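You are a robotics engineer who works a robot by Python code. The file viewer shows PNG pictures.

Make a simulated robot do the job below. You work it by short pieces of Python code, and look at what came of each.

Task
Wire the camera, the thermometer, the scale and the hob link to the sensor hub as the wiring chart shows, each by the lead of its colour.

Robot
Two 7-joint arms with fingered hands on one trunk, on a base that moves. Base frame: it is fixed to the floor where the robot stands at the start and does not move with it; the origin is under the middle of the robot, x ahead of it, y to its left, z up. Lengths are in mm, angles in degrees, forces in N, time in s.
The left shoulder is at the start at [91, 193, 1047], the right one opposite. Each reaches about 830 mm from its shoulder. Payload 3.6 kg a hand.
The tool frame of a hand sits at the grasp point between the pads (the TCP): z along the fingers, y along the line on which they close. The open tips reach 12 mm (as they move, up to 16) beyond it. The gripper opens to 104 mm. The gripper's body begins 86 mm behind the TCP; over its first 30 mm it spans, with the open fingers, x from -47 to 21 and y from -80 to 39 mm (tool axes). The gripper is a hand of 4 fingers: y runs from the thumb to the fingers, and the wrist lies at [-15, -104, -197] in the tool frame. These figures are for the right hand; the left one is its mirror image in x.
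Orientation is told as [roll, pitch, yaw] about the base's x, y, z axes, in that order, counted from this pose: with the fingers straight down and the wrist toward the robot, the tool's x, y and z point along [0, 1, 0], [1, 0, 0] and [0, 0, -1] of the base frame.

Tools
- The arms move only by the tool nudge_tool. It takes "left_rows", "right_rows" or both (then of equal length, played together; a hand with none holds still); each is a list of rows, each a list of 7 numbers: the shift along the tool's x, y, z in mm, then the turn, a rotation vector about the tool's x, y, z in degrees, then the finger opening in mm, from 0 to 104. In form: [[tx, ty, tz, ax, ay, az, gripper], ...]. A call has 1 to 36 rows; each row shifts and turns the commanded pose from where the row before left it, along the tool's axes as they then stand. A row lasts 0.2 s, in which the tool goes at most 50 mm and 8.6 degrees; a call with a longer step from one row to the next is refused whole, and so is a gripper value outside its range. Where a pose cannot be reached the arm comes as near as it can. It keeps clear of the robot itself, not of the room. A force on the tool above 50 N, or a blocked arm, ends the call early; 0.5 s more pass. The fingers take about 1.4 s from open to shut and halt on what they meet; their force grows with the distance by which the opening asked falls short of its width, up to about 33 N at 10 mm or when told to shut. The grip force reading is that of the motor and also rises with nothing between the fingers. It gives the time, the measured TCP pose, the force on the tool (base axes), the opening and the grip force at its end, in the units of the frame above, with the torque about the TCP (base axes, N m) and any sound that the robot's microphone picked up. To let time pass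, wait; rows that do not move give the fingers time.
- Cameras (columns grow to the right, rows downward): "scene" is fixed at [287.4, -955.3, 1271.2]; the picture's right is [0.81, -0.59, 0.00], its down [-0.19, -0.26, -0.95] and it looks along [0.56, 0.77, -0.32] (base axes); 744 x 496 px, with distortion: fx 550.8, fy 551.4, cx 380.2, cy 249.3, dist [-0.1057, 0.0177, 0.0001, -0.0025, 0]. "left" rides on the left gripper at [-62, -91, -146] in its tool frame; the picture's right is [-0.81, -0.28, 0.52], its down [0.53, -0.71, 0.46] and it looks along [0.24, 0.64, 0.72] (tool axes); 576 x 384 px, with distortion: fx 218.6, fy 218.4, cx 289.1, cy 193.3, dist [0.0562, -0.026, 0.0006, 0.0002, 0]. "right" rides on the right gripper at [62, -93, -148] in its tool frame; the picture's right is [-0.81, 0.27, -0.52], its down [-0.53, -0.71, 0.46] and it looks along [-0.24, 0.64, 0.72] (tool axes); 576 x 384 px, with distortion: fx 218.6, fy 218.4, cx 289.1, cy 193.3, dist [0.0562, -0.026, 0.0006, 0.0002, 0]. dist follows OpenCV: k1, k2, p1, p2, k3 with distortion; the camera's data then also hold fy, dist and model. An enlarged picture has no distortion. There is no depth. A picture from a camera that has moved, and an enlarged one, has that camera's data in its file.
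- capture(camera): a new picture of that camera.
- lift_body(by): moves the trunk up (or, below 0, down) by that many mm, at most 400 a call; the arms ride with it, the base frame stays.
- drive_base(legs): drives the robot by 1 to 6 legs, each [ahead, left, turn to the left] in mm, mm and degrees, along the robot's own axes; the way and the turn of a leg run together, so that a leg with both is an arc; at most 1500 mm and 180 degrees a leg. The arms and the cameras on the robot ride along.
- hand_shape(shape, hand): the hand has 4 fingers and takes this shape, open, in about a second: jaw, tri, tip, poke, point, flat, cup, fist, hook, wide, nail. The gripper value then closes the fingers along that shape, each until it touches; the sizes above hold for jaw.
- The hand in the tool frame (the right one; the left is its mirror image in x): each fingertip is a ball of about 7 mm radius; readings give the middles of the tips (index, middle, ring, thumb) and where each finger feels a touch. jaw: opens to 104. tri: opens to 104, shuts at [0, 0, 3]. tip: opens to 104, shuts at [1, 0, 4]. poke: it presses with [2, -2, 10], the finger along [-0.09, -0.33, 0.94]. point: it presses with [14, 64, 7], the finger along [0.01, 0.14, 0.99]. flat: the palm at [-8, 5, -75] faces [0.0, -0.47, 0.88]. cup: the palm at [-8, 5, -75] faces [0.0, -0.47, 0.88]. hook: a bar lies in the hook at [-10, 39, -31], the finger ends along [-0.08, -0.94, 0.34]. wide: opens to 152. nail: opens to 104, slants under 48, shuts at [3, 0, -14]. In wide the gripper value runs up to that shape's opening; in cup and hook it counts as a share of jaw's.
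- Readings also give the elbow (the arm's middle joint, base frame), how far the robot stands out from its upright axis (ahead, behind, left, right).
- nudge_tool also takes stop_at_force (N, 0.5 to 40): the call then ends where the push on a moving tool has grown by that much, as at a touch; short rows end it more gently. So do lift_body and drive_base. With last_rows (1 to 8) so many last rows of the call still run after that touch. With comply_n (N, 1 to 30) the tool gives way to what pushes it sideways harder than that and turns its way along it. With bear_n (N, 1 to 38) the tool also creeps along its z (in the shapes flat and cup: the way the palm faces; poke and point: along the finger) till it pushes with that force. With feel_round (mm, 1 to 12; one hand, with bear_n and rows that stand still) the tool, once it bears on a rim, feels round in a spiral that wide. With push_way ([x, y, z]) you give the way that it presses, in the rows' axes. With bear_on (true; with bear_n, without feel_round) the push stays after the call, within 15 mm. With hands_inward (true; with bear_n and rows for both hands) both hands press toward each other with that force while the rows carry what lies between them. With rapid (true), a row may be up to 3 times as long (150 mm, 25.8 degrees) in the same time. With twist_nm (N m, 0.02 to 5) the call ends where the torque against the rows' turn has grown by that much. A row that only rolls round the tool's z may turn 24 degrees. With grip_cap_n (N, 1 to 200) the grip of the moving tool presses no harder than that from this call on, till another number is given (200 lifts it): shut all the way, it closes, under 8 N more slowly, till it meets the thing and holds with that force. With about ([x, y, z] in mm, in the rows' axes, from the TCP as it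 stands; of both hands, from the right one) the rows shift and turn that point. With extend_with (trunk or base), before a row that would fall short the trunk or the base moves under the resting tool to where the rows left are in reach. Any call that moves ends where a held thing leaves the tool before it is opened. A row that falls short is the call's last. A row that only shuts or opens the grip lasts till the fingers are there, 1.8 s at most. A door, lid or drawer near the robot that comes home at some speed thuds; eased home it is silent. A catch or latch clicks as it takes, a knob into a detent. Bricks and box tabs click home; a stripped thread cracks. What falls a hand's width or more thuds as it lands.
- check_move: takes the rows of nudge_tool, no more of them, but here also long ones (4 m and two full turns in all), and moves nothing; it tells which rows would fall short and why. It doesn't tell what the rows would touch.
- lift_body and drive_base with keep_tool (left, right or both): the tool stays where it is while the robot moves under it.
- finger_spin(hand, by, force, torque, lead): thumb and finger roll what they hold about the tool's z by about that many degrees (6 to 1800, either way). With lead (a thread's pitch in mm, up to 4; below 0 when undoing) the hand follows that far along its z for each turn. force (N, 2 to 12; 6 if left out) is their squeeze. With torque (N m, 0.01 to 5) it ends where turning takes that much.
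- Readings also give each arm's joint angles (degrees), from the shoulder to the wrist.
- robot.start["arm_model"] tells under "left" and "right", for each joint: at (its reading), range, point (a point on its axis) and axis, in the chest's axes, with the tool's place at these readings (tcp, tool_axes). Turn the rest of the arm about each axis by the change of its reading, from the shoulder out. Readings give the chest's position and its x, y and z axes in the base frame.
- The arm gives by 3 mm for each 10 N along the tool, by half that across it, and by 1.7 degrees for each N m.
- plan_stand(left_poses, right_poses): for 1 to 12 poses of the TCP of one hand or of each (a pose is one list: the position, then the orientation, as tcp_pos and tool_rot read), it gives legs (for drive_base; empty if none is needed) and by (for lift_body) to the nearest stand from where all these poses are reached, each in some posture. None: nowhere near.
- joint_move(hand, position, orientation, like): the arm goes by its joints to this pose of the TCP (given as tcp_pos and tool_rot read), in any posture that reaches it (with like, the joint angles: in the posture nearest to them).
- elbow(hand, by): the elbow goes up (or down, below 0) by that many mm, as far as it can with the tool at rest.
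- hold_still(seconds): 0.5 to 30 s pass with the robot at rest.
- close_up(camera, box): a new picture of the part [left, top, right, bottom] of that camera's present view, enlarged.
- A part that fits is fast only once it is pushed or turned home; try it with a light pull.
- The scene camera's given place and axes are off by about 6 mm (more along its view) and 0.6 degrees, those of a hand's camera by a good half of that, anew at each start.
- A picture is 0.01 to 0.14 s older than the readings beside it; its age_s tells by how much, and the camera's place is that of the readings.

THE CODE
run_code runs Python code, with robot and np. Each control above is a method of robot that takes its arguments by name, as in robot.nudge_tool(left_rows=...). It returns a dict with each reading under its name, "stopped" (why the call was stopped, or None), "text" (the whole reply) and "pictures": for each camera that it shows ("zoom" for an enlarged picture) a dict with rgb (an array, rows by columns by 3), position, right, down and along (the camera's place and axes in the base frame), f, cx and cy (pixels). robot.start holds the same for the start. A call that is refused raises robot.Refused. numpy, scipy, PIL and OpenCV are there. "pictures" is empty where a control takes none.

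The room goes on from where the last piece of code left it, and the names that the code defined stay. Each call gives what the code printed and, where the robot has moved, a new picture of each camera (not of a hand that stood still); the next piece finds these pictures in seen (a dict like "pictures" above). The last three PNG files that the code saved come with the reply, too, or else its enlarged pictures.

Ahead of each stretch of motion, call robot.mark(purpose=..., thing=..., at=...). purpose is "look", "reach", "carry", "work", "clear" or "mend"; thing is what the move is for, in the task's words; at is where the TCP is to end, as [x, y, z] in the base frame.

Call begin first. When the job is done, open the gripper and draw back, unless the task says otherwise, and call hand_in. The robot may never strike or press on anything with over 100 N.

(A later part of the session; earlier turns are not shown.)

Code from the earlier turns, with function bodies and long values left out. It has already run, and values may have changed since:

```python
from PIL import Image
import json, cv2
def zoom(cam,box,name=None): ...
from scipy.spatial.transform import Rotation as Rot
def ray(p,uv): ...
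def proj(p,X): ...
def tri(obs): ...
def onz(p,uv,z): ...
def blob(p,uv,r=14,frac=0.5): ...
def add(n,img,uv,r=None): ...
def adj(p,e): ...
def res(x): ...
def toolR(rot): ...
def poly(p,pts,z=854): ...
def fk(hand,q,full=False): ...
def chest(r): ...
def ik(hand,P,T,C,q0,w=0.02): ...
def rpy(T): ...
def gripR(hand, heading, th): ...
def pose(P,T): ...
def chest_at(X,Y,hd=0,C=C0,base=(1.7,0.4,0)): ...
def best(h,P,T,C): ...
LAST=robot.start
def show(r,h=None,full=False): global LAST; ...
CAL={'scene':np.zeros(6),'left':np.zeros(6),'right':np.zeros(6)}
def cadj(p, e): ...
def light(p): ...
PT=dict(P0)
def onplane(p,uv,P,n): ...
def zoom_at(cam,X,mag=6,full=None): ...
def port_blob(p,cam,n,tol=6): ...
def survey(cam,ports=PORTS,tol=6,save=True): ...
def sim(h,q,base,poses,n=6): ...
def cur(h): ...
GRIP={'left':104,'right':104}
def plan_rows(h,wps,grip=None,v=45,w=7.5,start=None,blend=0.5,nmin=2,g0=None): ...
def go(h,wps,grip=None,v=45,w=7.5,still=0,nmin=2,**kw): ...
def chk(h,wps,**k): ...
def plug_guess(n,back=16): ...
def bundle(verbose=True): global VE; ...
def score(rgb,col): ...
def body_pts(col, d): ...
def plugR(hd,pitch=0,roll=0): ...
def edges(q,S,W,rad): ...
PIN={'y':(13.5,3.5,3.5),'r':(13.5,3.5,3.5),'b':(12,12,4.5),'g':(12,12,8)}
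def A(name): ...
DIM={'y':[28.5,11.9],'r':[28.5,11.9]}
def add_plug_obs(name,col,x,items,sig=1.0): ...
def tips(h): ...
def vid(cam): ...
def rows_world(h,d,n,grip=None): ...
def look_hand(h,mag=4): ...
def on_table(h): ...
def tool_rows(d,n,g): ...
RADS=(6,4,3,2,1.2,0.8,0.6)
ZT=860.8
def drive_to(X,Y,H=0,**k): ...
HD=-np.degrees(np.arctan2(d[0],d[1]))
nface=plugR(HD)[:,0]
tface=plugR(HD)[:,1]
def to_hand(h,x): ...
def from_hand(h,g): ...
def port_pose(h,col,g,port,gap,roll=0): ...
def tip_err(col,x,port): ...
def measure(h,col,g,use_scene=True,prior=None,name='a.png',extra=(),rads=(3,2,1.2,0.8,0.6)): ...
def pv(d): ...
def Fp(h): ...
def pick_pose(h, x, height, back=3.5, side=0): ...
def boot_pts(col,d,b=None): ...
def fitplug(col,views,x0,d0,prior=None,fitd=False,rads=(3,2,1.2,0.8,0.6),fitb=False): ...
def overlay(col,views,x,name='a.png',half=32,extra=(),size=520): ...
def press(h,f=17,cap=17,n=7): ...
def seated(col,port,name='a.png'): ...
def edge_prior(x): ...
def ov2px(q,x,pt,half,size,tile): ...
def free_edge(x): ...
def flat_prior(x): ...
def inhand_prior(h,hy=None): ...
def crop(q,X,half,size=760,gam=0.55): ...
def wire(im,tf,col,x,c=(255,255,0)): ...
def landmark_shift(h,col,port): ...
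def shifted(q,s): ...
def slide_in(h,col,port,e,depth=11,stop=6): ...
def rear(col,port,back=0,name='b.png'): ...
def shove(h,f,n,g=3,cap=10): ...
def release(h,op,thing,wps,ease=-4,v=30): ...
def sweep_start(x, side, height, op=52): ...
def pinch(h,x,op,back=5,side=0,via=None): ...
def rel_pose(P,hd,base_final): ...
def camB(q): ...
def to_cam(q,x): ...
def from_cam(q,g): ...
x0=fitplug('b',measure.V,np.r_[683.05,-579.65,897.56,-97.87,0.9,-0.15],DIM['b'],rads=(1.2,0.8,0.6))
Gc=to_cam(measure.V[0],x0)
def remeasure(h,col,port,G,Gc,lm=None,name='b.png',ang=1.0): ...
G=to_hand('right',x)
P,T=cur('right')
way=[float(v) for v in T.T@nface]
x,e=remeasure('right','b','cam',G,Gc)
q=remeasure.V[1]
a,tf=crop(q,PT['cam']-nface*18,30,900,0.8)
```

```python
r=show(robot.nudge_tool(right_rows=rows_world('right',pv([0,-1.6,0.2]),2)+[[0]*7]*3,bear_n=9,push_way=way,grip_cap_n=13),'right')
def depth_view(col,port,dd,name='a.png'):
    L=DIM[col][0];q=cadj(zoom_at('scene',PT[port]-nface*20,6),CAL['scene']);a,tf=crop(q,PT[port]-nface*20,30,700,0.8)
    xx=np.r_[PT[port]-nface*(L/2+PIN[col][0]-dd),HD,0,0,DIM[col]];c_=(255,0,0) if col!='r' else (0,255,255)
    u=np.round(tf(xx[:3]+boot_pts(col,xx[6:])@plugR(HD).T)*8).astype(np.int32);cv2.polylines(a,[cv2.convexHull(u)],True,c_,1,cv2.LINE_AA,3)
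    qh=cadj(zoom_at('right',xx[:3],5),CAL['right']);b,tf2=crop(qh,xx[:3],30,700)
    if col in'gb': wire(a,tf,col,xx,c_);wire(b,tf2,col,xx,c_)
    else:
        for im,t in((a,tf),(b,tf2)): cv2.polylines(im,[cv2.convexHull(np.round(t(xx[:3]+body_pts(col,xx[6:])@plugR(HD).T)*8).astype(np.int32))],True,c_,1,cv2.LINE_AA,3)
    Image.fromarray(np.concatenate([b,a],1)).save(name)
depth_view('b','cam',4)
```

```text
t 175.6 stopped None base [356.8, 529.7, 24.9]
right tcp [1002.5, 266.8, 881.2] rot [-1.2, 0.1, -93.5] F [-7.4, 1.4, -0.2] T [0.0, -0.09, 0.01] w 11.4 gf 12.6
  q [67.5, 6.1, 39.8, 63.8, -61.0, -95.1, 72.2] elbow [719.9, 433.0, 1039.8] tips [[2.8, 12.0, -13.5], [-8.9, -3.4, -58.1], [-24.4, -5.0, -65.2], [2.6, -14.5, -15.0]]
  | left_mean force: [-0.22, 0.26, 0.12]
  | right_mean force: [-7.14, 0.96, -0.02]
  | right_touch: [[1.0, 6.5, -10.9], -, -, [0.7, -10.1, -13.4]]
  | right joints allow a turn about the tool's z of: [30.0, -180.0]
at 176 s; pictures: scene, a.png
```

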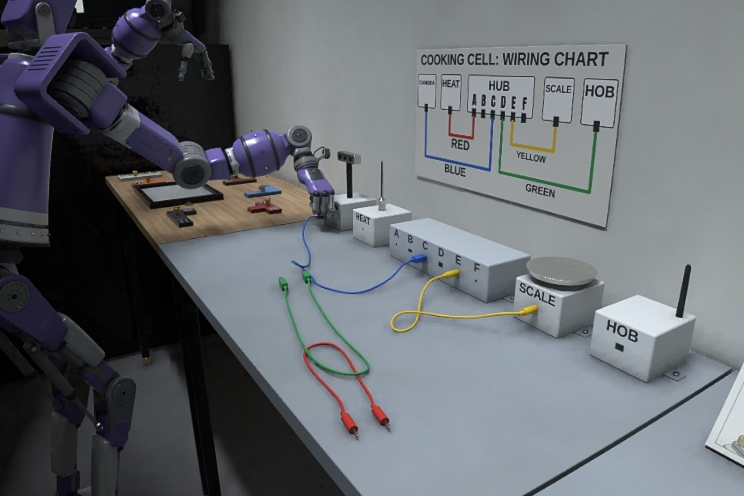

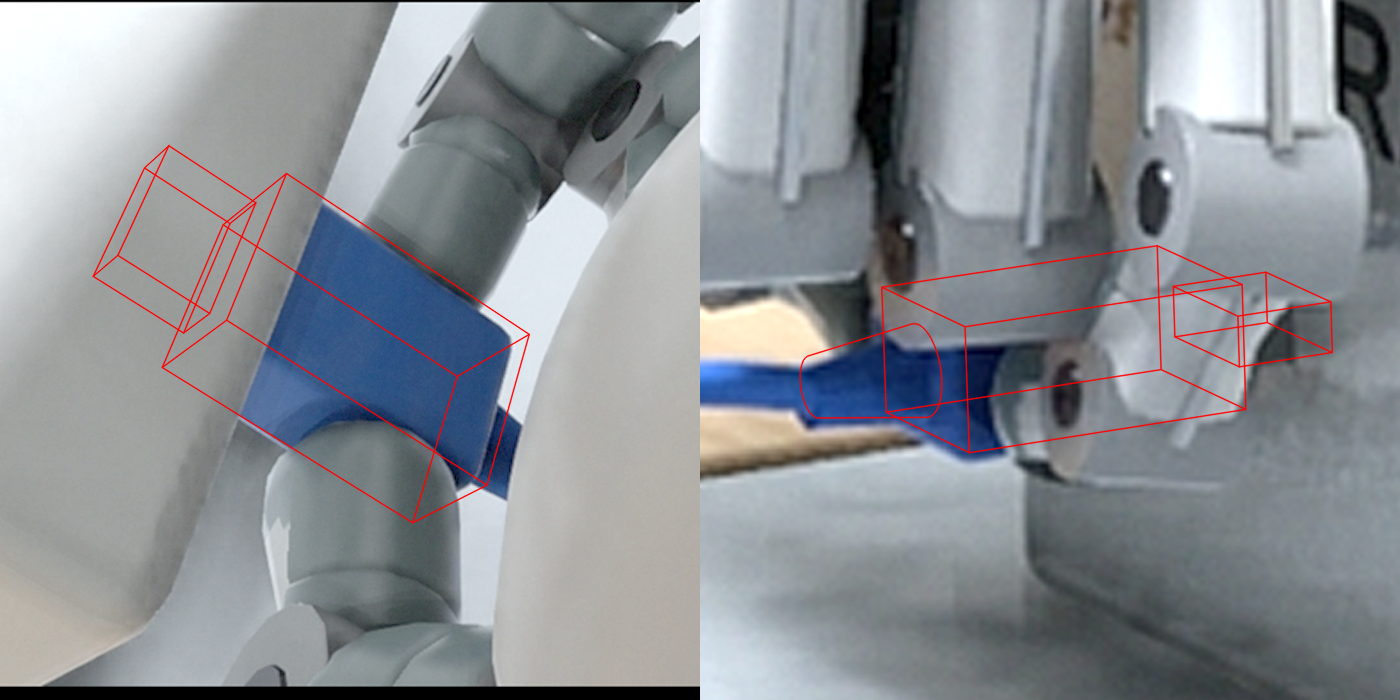

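```python
def regrip_back(h,col,port,op,short=5.0):
    L=DIM[col][0]
    r=robot.nudge_tool(**{h+'_rows':rows_world(h,pv([-1.5,0,0]),1)+[[0,0,0,0,0,0,op]]});show(r,h);GRIP[h]=op
    Tb=gripR(h,HD,0);Pb=PT[port]-nface*(L+short+10.3)+Tb[:,1]*1.2;Pb[2]=PT[port][2]-13.2
    r=go(h,[(Pb,Tb)],v=9,still=1)
    print('TCP in port frame',[(cur(h)[0]-PT[port])@v for v in(nface,tface,np.array([0,0,1.]))])
    depth_view(col,port,PIN[col][0]-short)
def close_shove(h,col,port,f=18,short=5.0):
    L=DIM[col][0];d=cur(h)[0]-PT[port];corr=np.array([-(L+short+10.3)-d@nface,-1.2-d@tface,-13.2-d[2]]);corr[np.abs(corr)<1.0]=0;print('corr',corr)
    rows=rows_world(h,pv(corr*0.8),1,grip=GRIP[h]-4)+[[0,0,0,0,0,0,3]]*2;GRIP[h]=3
    show(robot.nudge_tool(**{h+'_rows':rows},grip_cap_n=10),h)
    assert LAST[h+'_width']<9
    P,T=cur(h);way=[float(v) for v in T.T@nface]
    r=show(robot.nudge_tool(**{h+'_rows':[[0,0,0,0,0,0,3]]*9},bear_n=f,push_way=way,grip_cap_n=10),h)
    print('went',(cur(h)[0]-P)@nface,'F',Fp(h),'TCP from face',(cur(h)[0]-PT[port])@nface);return 'heard' in r['text']
regrip_back('right','b','cam',23)
```

```text
t 177.3 stopped None base [356.8, 529.7, 24.9]
right tcp [1002.6, 265.6, 883.1] rot [-1.2, 0.1, -93.3] F [0.0, 0.2, 0.3] T [-0.01, 0.03, -0.04] w 23.1 gf 0.0
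  q [67.5, 6.1, 39.8, 64.0, -61.0, -95.2, 72.0] elbow [720.4, 428.5, 1039.2] tips [[1.4, 18.9, -14.2], [-8.2, -4.6, -48.0], [-25.0, -8.0, -56.2], [2.3, -20.4, -14.4]]
  | right joints allow a turn about the tool's z of: [30.0, -180.0]
t 178.2 stopped None base [356.8, 529.7, 24.9]
right tcp [987.6, 267.0, 883.6] rot [0.3, 0.0, -94.1] F [-0.6, 0.6, 0.3] T [0.0, -0.03, 0.04] w 23.1 gf 0.0
  q [64.2, 3.6, 39.9, 71.4, -60.9, -96.1, 70.4] elbow [704.8, 437.3, 1022.6] tips [[1.4, 18.9, -14.2], [-8.2, -4.2, -46.9], [-25.9, -7.2, -55.3], [2.3, -20.4, -14.4]]
  | right joints allow a turn about the tool's z of: [50.0, -190.0]
TCP in port frame [np.float64(-42.828431460391435), np.float64(-2.4186042404808346), np.float64(-12.290369066818812)]
at 178 s; pictures: scene, right, a.png
```

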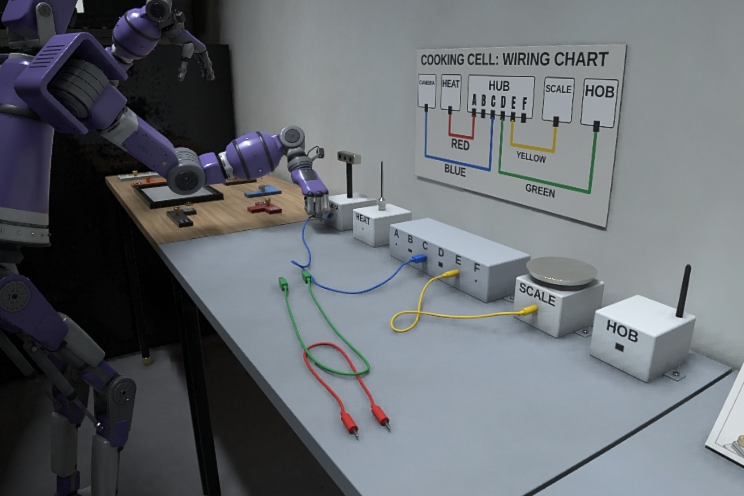

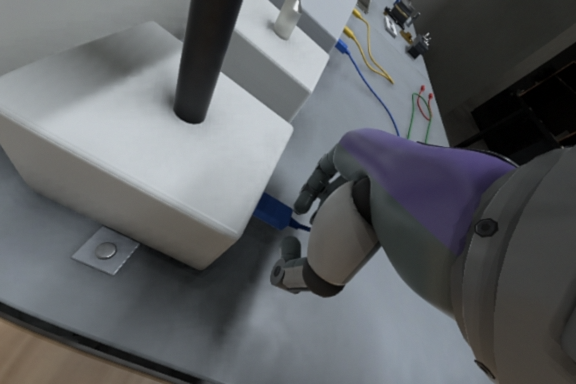

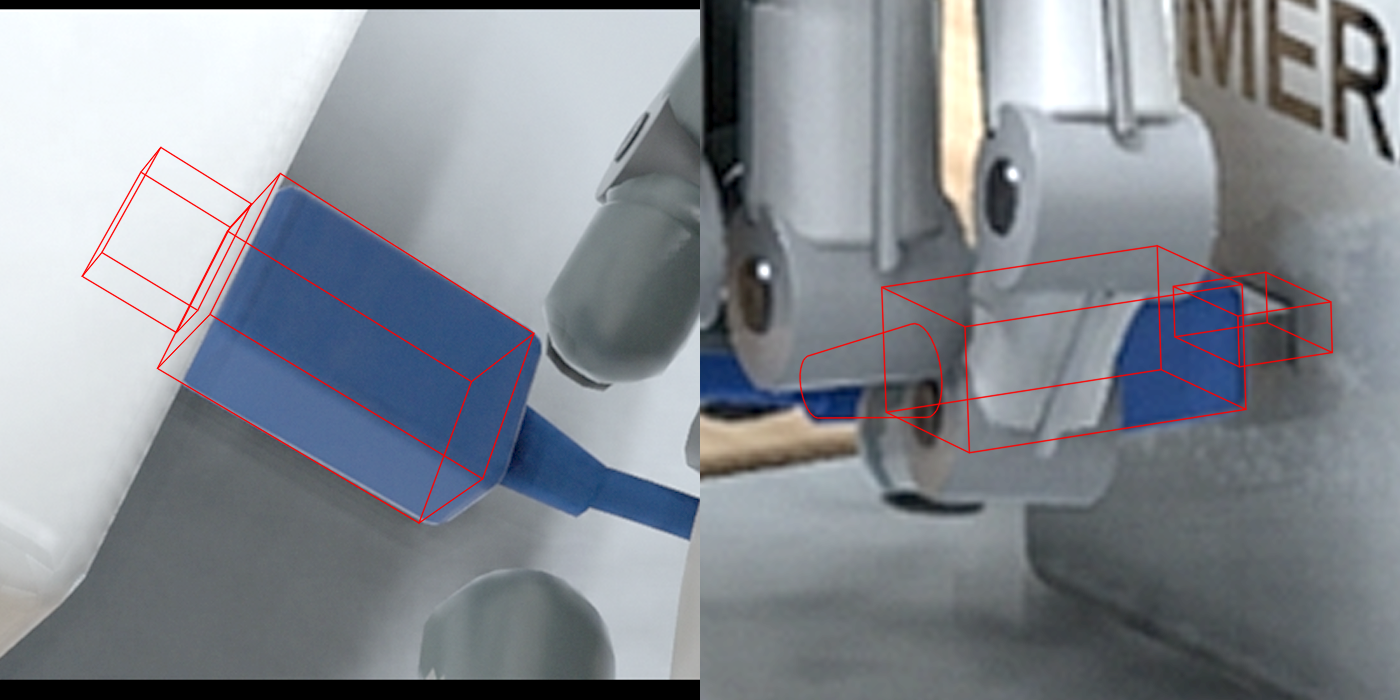

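```python
ok=close_shove('right','b','cam')
depth_view('b','cam',9)
p=robot.close_up(camera='scene',box=[255,235,390,325])['pictures']['zoom'];Image.fromarray(p['rgb']).save('b.png')
```

```text
corr [0.   1.22 0.  ]
t 179.9 stopped None base [356.8, 529.7, 24.9]
right tcp [987.9, 268.4, 883.0] rot [-0.1, 0.2, -94.0] F [-2.4, -0.3, -0.5] T [0.04, -0.03, 0.01] w 5.5 gf 6.3
  q [64.3, 3.5, 39.9, 71.1, -61.0, -96.2, 70.6] elbow [705.1, 441.3, 1022.9] tips [[4.2, 8.3, -13.4], [-9.7, -4.2, -50.0], [-24.3, -7.6, -58.3], [2.0, -11.4, -16.2]]
  | left_mean force: [0.2, 0.18, -0.26]
  | right_mean force: [-1.72, -0.11, -0.04]
  | right_touch: [[8.7, 6.4, -13.7], -, -, [6.5, -7.0, -14.6]]
  | right joints allow a turn about the tool's z of: [50.0, -190.0]
t 182.2 stopped None base [356.7, 529.7, 24.9]
right tcp [996.2, 267.5, 882.3] rot [0.0, 0.1, -94.3] F [-16.8, 0.2, 1.4] T [0.0, -0.21, -0.04] w 3.0 gf 0.7
  q [65.9, 4.7, 39.9, 67.5, -61.1, -95.5, 72.3] elbow [709.6, 436.8, 1030.3] tips [[2.8, 9.3, -12.3], [-8.5, -3.6, -48.7], [-25.5, -7.1, -56.8], [1.3, -10.7, -16.1]]
  | left_mean force: [-0.18, 0.04, -0.04]
  | right_mean force: [-11.03, -0.97, 0.59]
  | right_touch: [[6.7, 8.2, -13.7], -, -, [7.7, -8.6, -16.0]]
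  | right joints allow a turn about the tool's z of: [40.0, -180.0]
  | heard: snap
went 8.342140453156679 F [-10.94  -1.72   0.59] TCP from face -34.28283626243172
at 182 s; pictures: scene, right, a.png, b.png
```

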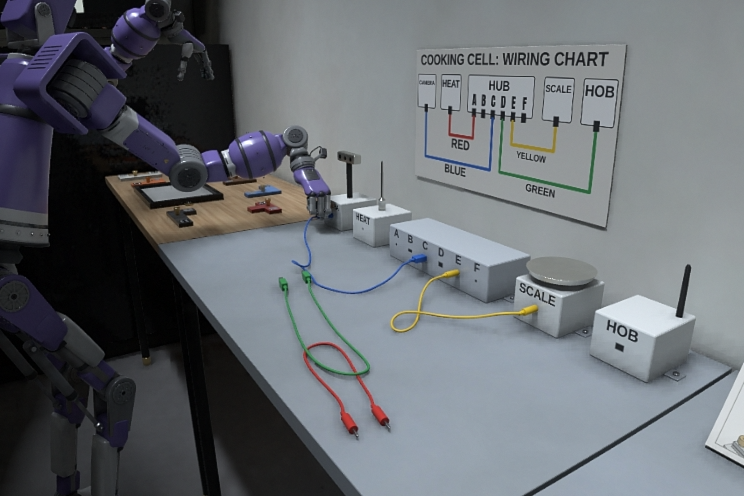

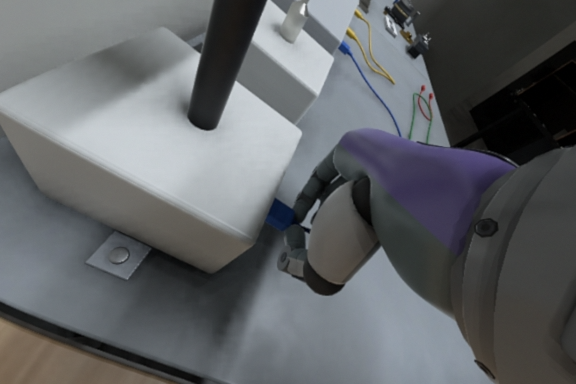

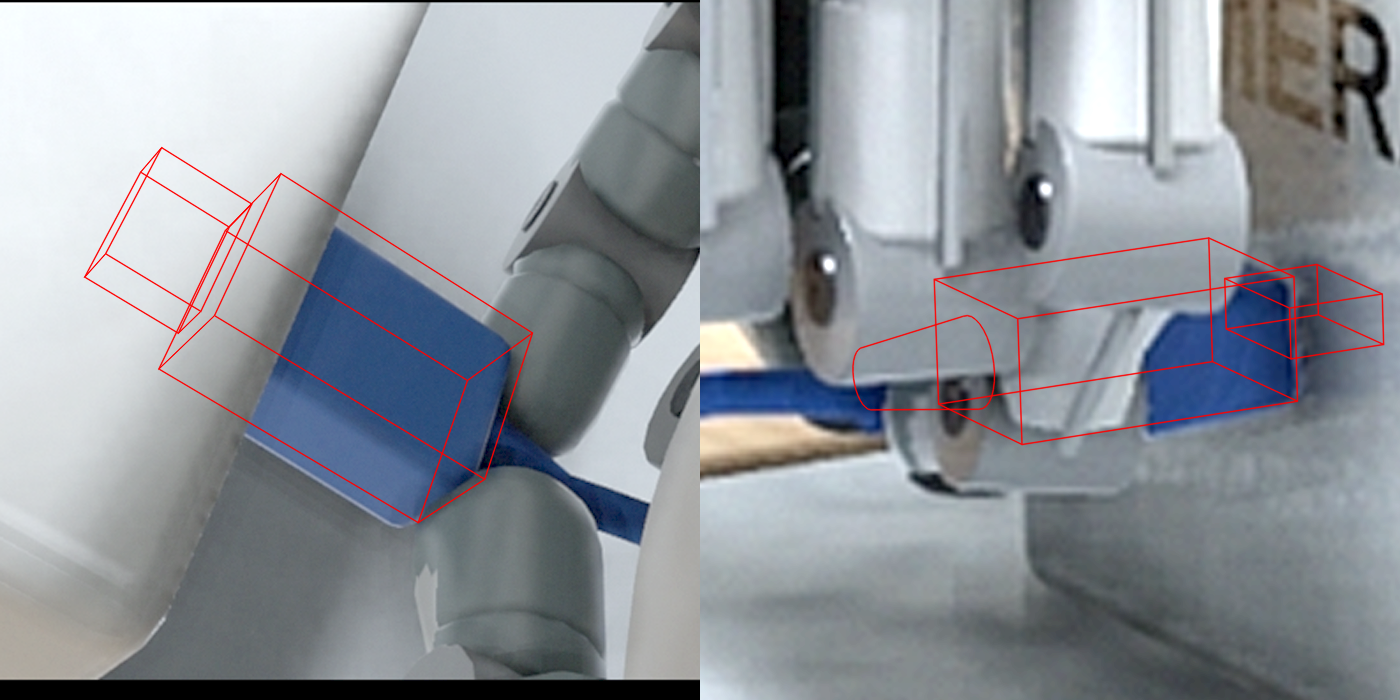

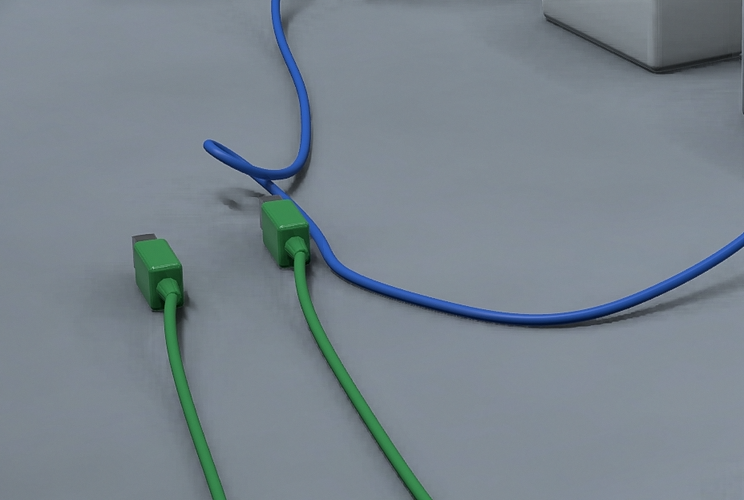

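```python
q=cadj(p,CAL['scene'])
for uv in[(744,240),(640,297),(550,320),(440,305),(345,275),(320,240),(295,207),(272,188),(305,140),(290,50)]: print(uv,onz(q,uv,ZT+1.8))
print('loop shadow',onz(q,(235,203),ZT))
DIM['g']=[27.4,15.6,12.0]
Vg=[cadj(zoom_at('scene',[755,-35,868],6),CAL['scene'])]
g1=fitplug('g',Vg,np.r_[onz(q,(158,272),ZT+8),76,0,90],DIM['g'],prior=edge_prior,rads=RADS);print(g1,fitplug.n);overlay('g',Vg,g1,'a.png')
g2=fitplug('g',Vg,np.r_[onz(q,(285,232),ZT+8),76,0,90],DIM['g'],prior=edge_prior,rads=RADS);print(g2,fitplug.n);overlay('g',Vg,g2,'b.png')
sc=cadj(seen['scene'],CAL['scene'])
X,L=poly(sc,[(286,292),(289,310),(297,335),(308,356),(322,371),(340,377),(358,376),(369,368),(362,355),(343,334),(324,315),(311,297),(308,286)],ZT+2);print('green',L,X[:,:2].T)
```

```text
(744, 240) [ 925.23 -125.82  862.6 ]
(640, 297) [ 862.7  -147.74  862.6 ]
(550, 320) [ 825.83 -146.22  862.6 ]
(440, 305) [ 802.55 -112.37  862.6 ]
(345, 275) [790.05 -68.57 862.6 ]
(320, 240) [800.01 -33.33 862.6 ]
(295, 207) [809.53   2.23 862.6 ]
(272, 188) [812.6   25.63 862.6 ]
(305, 140) [850.33  66.74 862.6 ]
(290, 50) [903.98 174.89 862.6 ]
loop shadow [795.55  23.83 860.8 ]
[731.01 -40.41 868.6   74.8    0.05  90.02  27.4   15.6   12.  ] [(0, 0, 63)]
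[786.12 -32.85 868.6   74.05   0.05  90.01  27.4   15.6   12.  ] [(0, 0, 65)]
green 718.8111788639123 [[ 723.28  689.81  655.63  636.5   631.38  643.24  664.68  689.29  702.53  716.65  728.87  749.7   771.85]
 [ -65.89 -142.38 -235.27 -304.7  -353.58 -381.89 -394.38 -385.88 -349.25 -275.46 -196.28 -114.78  -64.09]]
at 182 s; pictures: a.png, b.png
```

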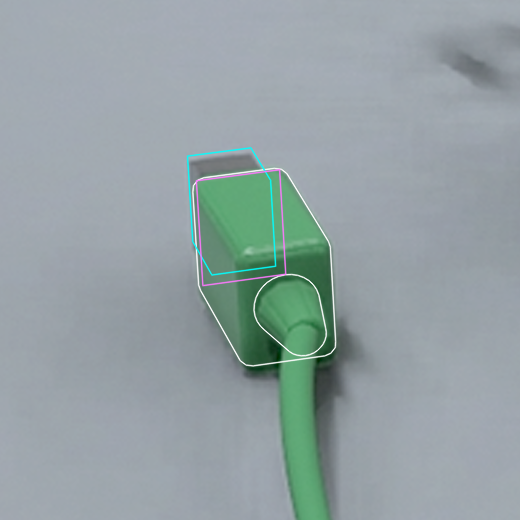

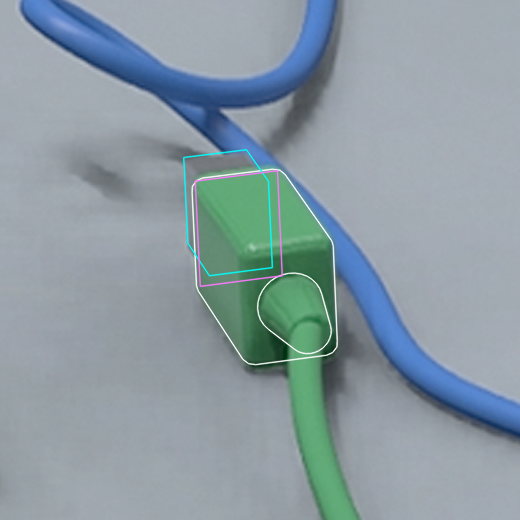

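```python
r=release('right',24,'blue lead',[([935,255,945],gripR('right',2,0))])
seated('b','cam','b.png')
def legs_to(stands):
    x,y,h=LAST['robot x, y, heading'];out=[]
    for X,Y,H in stands:
        if H is None: H=h
        d=Rot.from_euler('z',-h,degrees=True).apply([X-x,Y-y,0])[:2];dh=H-h
        if abs(dh)>0.01:
            a=np.radians(dh);d=np.linalg.solve(np.array([[np.sin(a)/a,-(1-np.cos(a))/a],[(1-np.cos(a))/a,np.sin(a)/a]]),d)
        out.append([float(d[0]),float(d[1]),float(dh)]);x,y,h=X,Y,H
    return out
P2,T2=sweep_start(g1,-1,22)
robot.mark(purpose='reach',thing='green lead',at=[float(v) for v in P2-[0,0,18]])
r=show(robot.drive_base(legs=legs_to([(330,290,None),(310,60,0)])))
P,T=cur('right')
wps=[((P+P2)/2+[20,0,25],gripR('right',35,0)),(P2+[3,-5,25],gripR('right',70,0)),(P2,T2)]
chk('right',wps+[(P2+T2@[0,-34,20],T2)],grip=52)
q=sim('right',np.array(LAST['right_joint angles']),LAST['robot x, y, heading'],[('w%d'%i,w[0],w[1]) for i,w in enumerate(wps+[(P2+T2@[0,-34,30],T2)])],n=2)
```

```text
t 185.0 stopped None base [356.8, 529.7, 24.9]
right tcp [939.5, 254.1, 947.5] rot [0.1, -0.1, -87.4] F [-0.3, -0.5, 0.0] T [0.0, 0.03, -0.02] w 24.2 gf 0.1
  q [59.2, 1.0, 38.3, 95.6, -60.2, -103.4, 49.9] elbow [683.7, 444.4, 1003.3] tips [[2.4, 19.0, -12.4], [-8.7, -4.2, -47.2], [-25.2, -6.9, -55.4], [2.1, -19.4, -14.9]]
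  | right joints allow a turn about the tool's z of: [120.0, -270.0]
cam depth etc [ 8.94  0.05  0.25  0.11  0.91 -0.62] of 9
t 189.6 stopped None base [300.9, 63.9, -0.3]
left tcp [848.2, 41.0, 1248.2] rot [-0.2, 0.0, -0.5] F [-0.6, -0.3, -0.2] T [-0.01, 0.0, -0.01] w 103.8 gf 0.1
  q [111.8, 5.4, -48.4, 83.8, 44.8, -115.1, 53.7] elbow [668.9, 260.9, 1257.8] tips [[-5.7, 57.8, 3.2], [10.3, 59.4, 3.9], [27.9, 59.6, 0.0], [0.0, -59.6, 1.7]]
right tcp [711.2, -436.7, 945.9] rot [0.2, 0.1, -112.8] F [0.2, -0.4, -0.1] T [0.0, 0.0, 0.02] w 24.2 gf 0.0
  q [59.2, 1.0, 38.3, 95.5, -60.3, -103.4, 50.1] elbow [559.9, -154.9, 1004.1] tips [[2.4, 19.0, -12.4], [-8.7, -4.2, -47.2], [-25.2, -6.9, -55.4], [2.1, -19.4, -14.9]]
every row is in reach
right fingertips at the last pose, as now bent (base frame): [[700.0, -31.0, 876.0], [675.0, -36.0, 910.0], [668.0, -50.0, 919.0], [663.0, -21.0, 878.0]]
[300.9, 63.9, -0.3] w0 maxerr 0.0 minmargin 10 [  37.  -13.   14.  125.  -39. -101.   19.] elbow [458. -68. 951.] min z 951
[300.9, 63.9, -0.3] w1 maxerr 0.0 minmargin 8 [ 21. -15. -15. 128. -33. -96.  17.] elbow [378. -43. 939.] min z 939
[300.9, 63.9, -0.3] w2 maxerr 0.0 minmargin 11 [ 19. -10. -17. 127. -27. -92.  19.] elbow [365. -69. 931.] min z 931
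[300.9, 63.9, -0.3] w3 maxerr 0.0 minmargin 15 [ 11.  -6. -21. 128. -28. -87.  25.] elbow [323. -84. 930.] min z 930
at 190 s; pictures: scene, right, left, b.png
```

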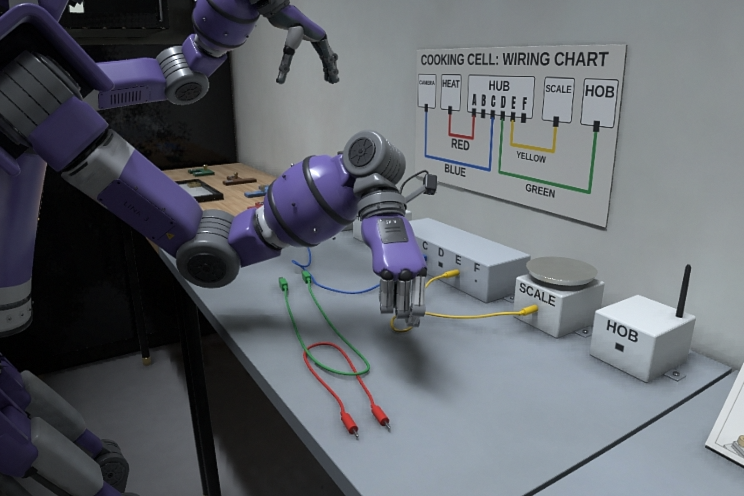

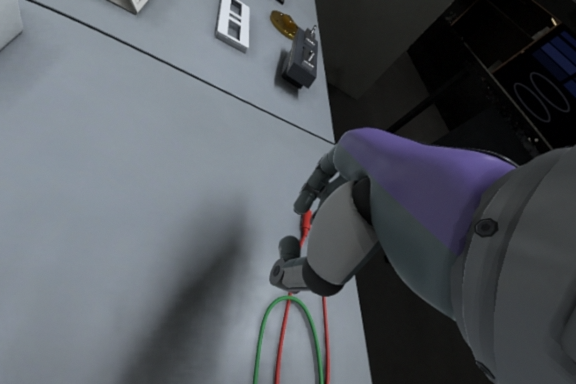

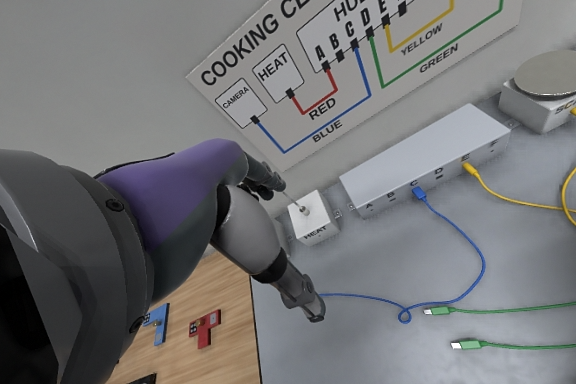

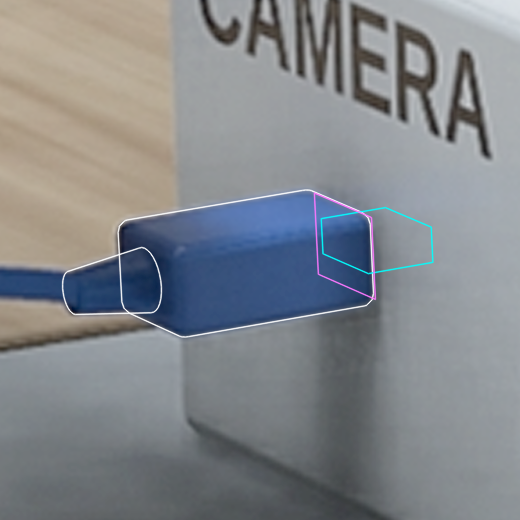

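```python
def sweep_start(x,side,height):
    T=gripR('right',x[3],0);tipy=13.7 if side>0 else 12.6
    P=x[:3]-T[:,0]*2.5+T[:,1]*side*(tipy-x[8]/2-2.8);P[2]=ZT+height;return P,T
P2,T2=sweep_start(g1,-1,16)
wps=[((P+P2)/2+[20,0,25],gripR('right',35,0)),(P2+[3,-5,25],gripR('right',70,0)),(P2,T2)]
r=go('right',wps,grip=26,v=40,still=1)
V=[cadj(zoom_at('right',g1[:3],4),CAL['right']),cadj(zoom_at('scene',g1[:3],6),CAL['scene']),cadj(zoom_at('left',g1[:3],6),CAL['left'])]
x=fitplug('g',V[:1],g1[:6],DIM['g'],prior=edge_prior,rads=RADS,fitd=True);print(x,fitplug.n);overlay('g',V,x,extra=tips('right')[[0,3]],half=45,size=520)
P,T=cur('right');print('g1',T.T@(x[:3]-P),T.T@(g1[:3]-P),'g2',T.T@(g2[:3]-P))
```

```text
t 193.2 stopped None base [300.8, 63.5, -0.3]
right tcp [725.2, -43.9, 877.2] rot [0.1, 0.0, -15.1] F [-0.4, 1.1, 0.8] T [-0.02, 0.02, -0.01] w 25.4 gf 0.0
  q [26.0, 5.9, -24.8, 125.1, -16.1, -97.5, 34.6] elbow [403.8, -148.7, 924.5] tips [[1.5, 20.2, -12.9], [-8.7, -4.2, -47.2], [-25.2, -6.9, -55.4], [1.7, -21.6, -14.8]]
  | right joints allow a turn about the tool's z of: [60.0, -260.0]
[730.34 -41.65 868.9   75.26  -0.01  90.    27.55  16.2   11.99] [(0, 0, 83), (0, 1, 21)]
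g1 [3.49 4.38 8.3 ] [4.87 4.7  8.61] g2 [26.53 55.93  8.65]
at 193 s; pictures: scene, right, a.png
```

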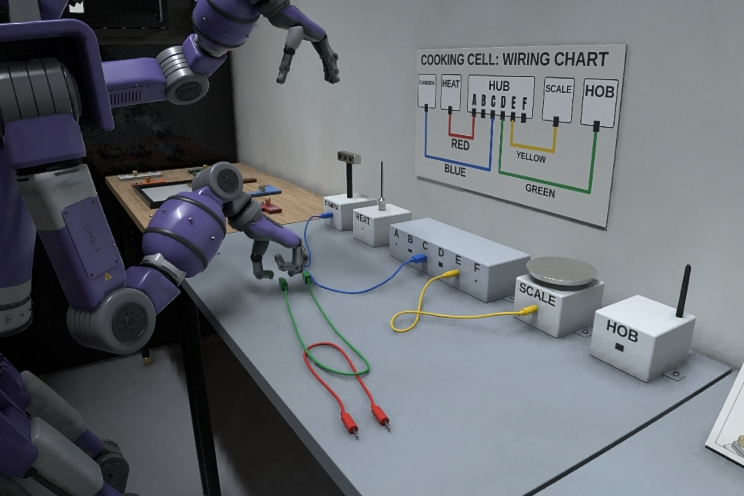

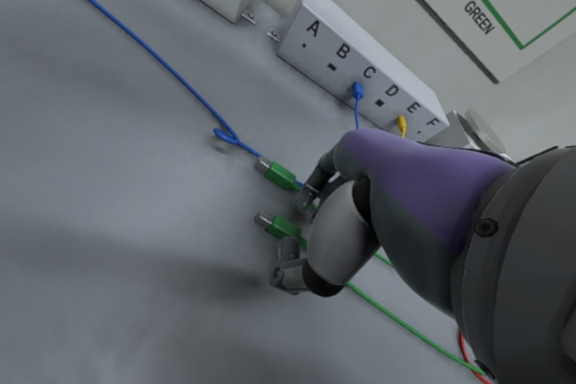

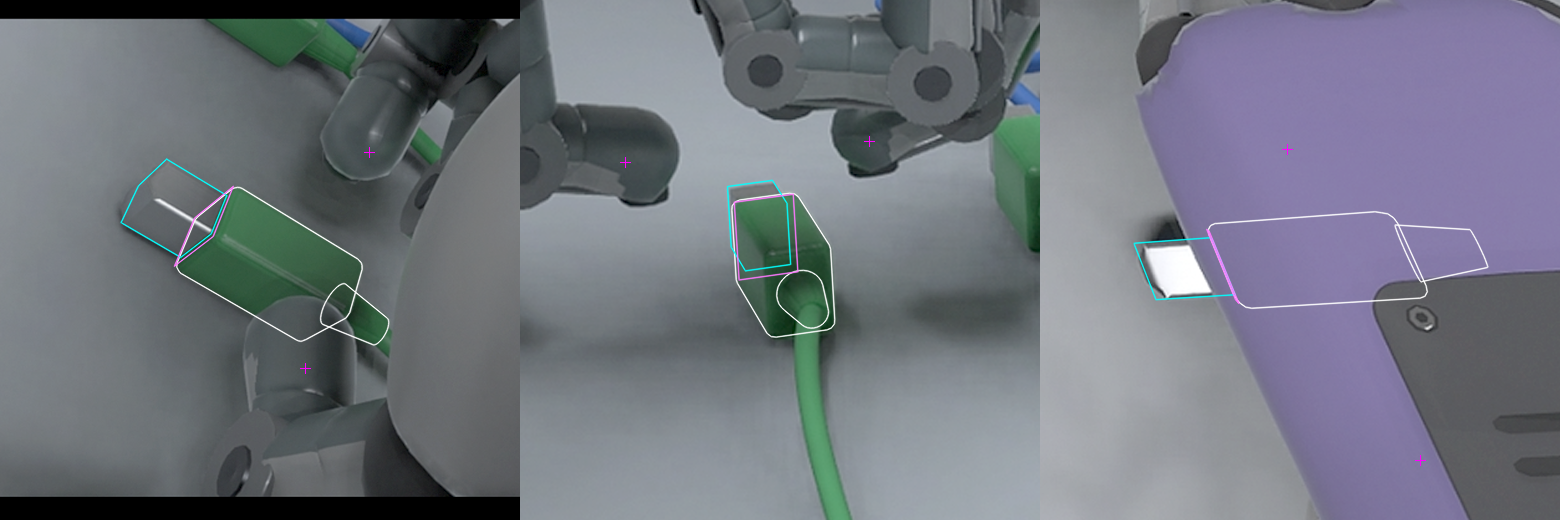

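```python
DIM['g']=[27.4,16.5,12.0]
def topple(side,gap,down,dx,op):
    s=side
    rows=tool_rows([dx,0,down],2,op)+tool_rows([0,s*gap,0],1,op)+tool_rows([0,s*12,-7.5],3,op)+tool_rows([0,s*7,0.5],2,op)+tool_rows([0,s*7,3.6],2,op)+[[0,0,0,0,0,0,op]]*3+tool_rows([0,0,-4.5],2,op)+[[0,0,0,0,0,0,op]]
    return show(robot.nudge_tool(right_rows=rows),'right')
robot.mark(purpose='work',thing='green lead',at=[float(v) for v in P+T@[1.5,-28.5,8]])
r=topple(-1,2.5,P[2]-ZT,1.5,26)
xp=np.r_[x[:3]-T[:,1]*15,x[3],0,0,DIM['g']];xp[2]=ZT+6
V=[cadj(zoom_at('right',xp[:3],5),CAL['right']),cadj(zoom_at('scene',xp[:3],6),CAL['scene'])]
P,T=cur('right')
x=fitplug('g',V,xp[:6],DIM['g'],rads=RADS);print(x,fitplug.n,T.T@(x[:3]-P));overlay('g',V,x,size=700,half=40,extra=tips('right')[[0,3]])
```

```text
t 196.6 stopped None base [300.8, 63.5, -0.3]
right tcp [699.0, -33.7, 867.9] rot [0.1, 0.1, -15.1] F [0.8, 0.4, 0.0] T [-0.04, -0.02, -0.02] w 25.3 gf 0.0
  q [24.9, 11.9, -32.2, 128.0, -15.6, -99.0, 43.6] elbow [396.3, -178.8, 930.3] tips [[2.4, 21.0, -12.8], [-8.7, -4.2, -47.2], [-25.2, -6.9, -55.4], [1.7, -21.6, -14.8]]
  | right joints allow a turn about the tool's z of: [50.0, -270.0]
[714.64 -36.16 865.96  75.    -1.61   3.49  27.4   16.5   12.  ] [(0, 0, 100), (0, 1, 1), (1, 0, 20), (1, 1, 1)] [ 1.69 15.75  1.92]
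at 197 s; pictures: scene, right, a.png
```

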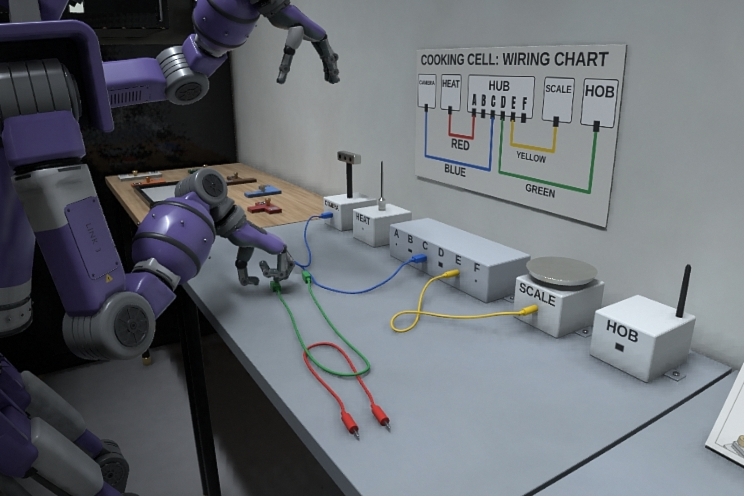

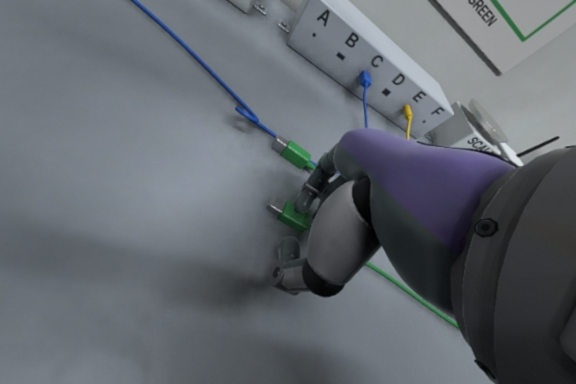

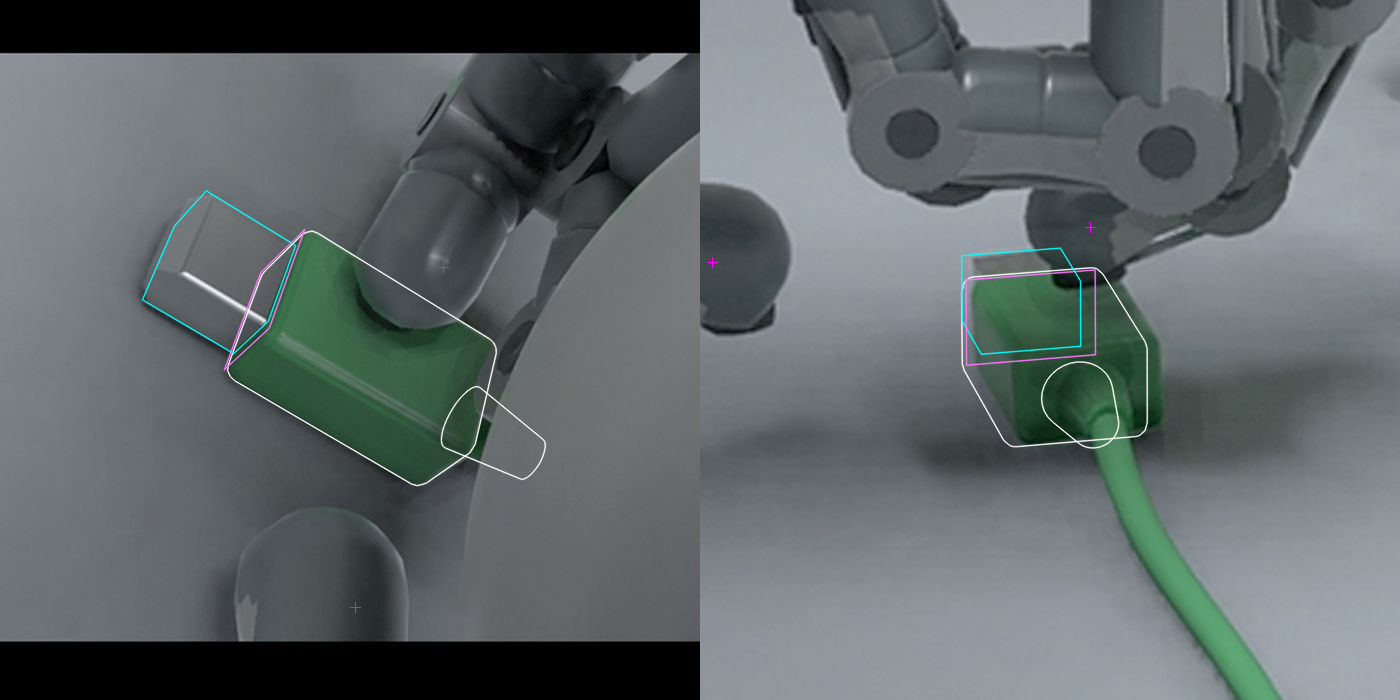

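```python
import inspect
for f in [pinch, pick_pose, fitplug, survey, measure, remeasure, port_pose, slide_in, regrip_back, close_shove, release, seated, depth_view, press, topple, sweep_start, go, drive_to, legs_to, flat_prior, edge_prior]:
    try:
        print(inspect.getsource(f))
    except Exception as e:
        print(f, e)
```

```text
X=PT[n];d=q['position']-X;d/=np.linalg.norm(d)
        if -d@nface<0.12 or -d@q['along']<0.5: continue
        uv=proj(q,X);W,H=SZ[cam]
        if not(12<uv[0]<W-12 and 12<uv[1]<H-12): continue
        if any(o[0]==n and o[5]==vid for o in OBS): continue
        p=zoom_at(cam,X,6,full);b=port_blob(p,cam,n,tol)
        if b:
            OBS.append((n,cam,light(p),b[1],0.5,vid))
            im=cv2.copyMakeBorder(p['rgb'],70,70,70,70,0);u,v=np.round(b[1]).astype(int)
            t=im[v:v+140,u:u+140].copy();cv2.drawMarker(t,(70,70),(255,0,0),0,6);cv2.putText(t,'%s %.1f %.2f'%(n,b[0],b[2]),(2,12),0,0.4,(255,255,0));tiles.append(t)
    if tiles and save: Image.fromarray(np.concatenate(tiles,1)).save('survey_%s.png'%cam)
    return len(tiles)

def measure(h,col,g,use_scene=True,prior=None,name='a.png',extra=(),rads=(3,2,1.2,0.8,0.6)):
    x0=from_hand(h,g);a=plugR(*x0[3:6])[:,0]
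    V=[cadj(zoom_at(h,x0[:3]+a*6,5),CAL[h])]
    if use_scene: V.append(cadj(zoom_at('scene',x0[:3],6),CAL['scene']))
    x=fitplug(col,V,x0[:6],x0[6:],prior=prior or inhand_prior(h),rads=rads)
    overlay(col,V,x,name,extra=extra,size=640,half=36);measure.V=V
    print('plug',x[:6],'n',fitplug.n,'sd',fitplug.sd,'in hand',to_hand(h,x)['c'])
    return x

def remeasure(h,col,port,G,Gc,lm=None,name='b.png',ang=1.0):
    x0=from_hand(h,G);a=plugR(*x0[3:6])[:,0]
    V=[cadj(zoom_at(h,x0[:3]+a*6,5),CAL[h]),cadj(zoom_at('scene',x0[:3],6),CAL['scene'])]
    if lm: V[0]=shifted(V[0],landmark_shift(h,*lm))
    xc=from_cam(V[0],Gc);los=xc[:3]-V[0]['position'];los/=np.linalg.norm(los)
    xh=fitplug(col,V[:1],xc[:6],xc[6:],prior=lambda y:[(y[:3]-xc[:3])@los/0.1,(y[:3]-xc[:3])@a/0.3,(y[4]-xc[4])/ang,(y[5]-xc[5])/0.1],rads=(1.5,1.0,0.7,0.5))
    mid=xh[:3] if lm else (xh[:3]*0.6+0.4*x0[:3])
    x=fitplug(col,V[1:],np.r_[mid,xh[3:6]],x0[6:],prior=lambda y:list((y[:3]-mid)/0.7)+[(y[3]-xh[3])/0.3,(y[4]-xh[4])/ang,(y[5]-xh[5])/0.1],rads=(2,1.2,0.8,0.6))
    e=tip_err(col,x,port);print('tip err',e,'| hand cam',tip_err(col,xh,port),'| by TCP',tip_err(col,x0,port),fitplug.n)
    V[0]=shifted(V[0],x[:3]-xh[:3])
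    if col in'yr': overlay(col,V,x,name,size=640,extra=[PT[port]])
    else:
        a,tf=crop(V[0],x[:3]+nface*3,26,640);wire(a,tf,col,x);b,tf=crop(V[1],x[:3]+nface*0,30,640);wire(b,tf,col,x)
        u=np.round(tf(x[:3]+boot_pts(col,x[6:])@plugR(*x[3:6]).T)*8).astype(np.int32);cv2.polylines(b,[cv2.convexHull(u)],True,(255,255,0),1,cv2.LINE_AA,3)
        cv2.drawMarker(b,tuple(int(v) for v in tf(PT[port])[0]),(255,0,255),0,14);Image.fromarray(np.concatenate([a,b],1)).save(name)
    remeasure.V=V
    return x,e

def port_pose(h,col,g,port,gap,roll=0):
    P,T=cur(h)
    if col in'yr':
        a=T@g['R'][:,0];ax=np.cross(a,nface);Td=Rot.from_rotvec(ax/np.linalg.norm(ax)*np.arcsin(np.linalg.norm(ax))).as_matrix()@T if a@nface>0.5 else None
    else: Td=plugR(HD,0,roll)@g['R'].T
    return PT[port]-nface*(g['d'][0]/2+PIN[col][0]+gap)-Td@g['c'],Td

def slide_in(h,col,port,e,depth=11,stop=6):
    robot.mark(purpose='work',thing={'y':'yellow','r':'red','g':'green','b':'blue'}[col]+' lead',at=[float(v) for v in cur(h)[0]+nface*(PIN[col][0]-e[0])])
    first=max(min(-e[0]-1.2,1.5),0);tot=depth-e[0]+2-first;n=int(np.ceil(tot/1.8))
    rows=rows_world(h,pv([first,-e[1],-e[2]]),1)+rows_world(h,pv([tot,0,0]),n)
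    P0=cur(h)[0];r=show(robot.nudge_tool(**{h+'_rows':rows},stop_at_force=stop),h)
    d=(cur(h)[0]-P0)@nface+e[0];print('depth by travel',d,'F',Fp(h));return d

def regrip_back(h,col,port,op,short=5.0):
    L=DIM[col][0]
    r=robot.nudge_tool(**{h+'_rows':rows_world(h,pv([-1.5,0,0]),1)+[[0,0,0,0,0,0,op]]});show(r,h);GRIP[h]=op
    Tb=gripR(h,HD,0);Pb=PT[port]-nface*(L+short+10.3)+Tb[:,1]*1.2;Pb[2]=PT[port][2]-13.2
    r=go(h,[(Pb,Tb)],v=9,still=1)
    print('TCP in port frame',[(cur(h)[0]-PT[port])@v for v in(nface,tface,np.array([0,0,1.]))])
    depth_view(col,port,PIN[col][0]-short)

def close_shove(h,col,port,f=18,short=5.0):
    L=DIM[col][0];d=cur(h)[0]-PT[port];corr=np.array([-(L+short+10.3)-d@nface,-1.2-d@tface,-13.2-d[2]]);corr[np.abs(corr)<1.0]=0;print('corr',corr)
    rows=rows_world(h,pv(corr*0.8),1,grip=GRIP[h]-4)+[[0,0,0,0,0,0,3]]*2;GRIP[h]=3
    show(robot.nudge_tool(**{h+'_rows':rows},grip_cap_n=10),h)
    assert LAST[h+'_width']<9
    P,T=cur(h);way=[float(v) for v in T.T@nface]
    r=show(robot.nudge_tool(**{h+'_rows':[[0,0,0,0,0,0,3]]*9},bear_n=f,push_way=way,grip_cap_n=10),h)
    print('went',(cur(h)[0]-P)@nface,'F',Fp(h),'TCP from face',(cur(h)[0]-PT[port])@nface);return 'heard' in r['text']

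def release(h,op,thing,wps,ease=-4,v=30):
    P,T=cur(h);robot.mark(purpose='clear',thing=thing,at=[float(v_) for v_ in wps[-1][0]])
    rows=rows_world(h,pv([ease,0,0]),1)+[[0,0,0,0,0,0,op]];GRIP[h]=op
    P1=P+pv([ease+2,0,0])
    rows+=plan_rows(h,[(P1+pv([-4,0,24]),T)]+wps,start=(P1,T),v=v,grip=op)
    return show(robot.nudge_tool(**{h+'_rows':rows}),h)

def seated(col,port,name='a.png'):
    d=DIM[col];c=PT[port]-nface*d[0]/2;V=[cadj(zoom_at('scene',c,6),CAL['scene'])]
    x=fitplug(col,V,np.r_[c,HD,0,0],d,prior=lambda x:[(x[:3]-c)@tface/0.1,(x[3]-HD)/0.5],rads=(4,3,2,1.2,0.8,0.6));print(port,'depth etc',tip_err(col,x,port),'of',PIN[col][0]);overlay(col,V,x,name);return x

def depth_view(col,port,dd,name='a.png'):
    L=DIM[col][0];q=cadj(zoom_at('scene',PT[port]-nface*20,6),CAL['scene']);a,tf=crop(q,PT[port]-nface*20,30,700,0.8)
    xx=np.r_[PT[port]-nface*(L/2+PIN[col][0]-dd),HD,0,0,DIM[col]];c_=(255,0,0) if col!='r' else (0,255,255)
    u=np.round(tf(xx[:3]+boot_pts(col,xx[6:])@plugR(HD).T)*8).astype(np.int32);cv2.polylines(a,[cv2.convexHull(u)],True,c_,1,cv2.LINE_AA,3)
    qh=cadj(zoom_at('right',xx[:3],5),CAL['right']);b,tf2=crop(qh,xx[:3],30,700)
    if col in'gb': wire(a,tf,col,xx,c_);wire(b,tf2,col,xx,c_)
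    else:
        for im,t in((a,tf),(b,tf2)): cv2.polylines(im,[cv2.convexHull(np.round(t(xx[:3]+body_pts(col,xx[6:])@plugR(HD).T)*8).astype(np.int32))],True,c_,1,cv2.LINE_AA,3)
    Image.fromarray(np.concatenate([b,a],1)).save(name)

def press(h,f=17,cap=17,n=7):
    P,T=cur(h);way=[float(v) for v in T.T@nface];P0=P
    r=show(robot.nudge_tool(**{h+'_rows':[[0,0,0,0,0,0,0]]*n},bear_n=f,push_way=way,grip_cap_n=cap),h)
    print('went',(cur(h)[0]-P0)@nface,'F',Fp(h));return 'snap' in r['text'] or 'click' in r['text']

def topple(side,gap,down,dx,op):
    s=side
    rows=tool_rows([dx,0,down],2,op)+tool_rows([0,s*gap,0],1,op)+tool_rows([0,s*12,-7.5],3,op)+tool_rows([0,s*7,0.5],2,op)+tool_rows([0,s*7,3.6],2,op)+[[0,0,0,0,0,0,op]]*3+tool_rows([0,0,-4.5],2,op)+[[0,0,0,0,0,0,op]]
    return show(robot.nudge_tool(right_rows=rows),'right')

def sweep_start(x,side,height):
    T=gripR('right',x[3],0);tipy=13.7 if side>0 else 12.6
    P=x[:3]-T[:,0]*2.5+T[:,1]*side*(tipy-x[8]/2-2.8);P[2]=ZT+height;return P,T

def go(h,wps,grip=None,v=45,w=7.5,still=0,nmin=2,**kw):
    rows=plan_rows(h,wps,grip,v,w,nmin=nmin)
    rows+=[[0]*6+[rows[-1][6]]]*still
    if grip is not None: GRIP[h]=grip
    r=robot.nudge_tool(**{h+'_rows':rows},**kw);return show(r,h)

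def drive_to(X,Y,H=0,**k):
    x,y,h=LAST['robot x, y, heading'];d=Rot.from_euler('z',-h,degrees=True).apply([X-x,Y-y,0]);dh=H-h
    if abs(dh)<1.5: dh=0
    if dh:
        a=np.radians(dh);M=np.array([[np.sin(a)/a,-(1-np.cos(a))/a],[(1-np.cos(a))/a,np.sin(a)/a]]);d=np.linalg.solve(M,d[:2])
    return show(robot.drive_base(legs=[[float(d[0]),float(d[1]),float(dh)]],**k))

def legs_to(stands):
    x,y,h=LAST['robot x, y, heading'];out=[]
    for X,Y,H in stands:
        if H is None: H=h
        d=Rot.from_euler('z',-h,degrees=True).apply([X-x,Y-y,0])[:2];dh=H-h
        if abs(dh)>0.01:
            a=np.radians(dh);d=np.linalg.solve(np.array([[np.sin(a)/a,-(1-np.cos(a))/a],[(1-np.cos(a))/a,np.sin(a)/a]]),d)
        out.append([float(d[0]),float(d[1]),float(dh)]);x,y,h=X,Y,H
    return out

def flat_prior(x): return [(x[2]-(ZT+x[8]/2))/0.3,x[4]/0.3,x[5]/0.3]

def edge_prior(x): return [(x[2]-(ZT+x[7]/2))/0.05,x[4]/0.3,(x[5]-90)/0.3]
at 197 s; pictures: none, as the robot has not moved
```

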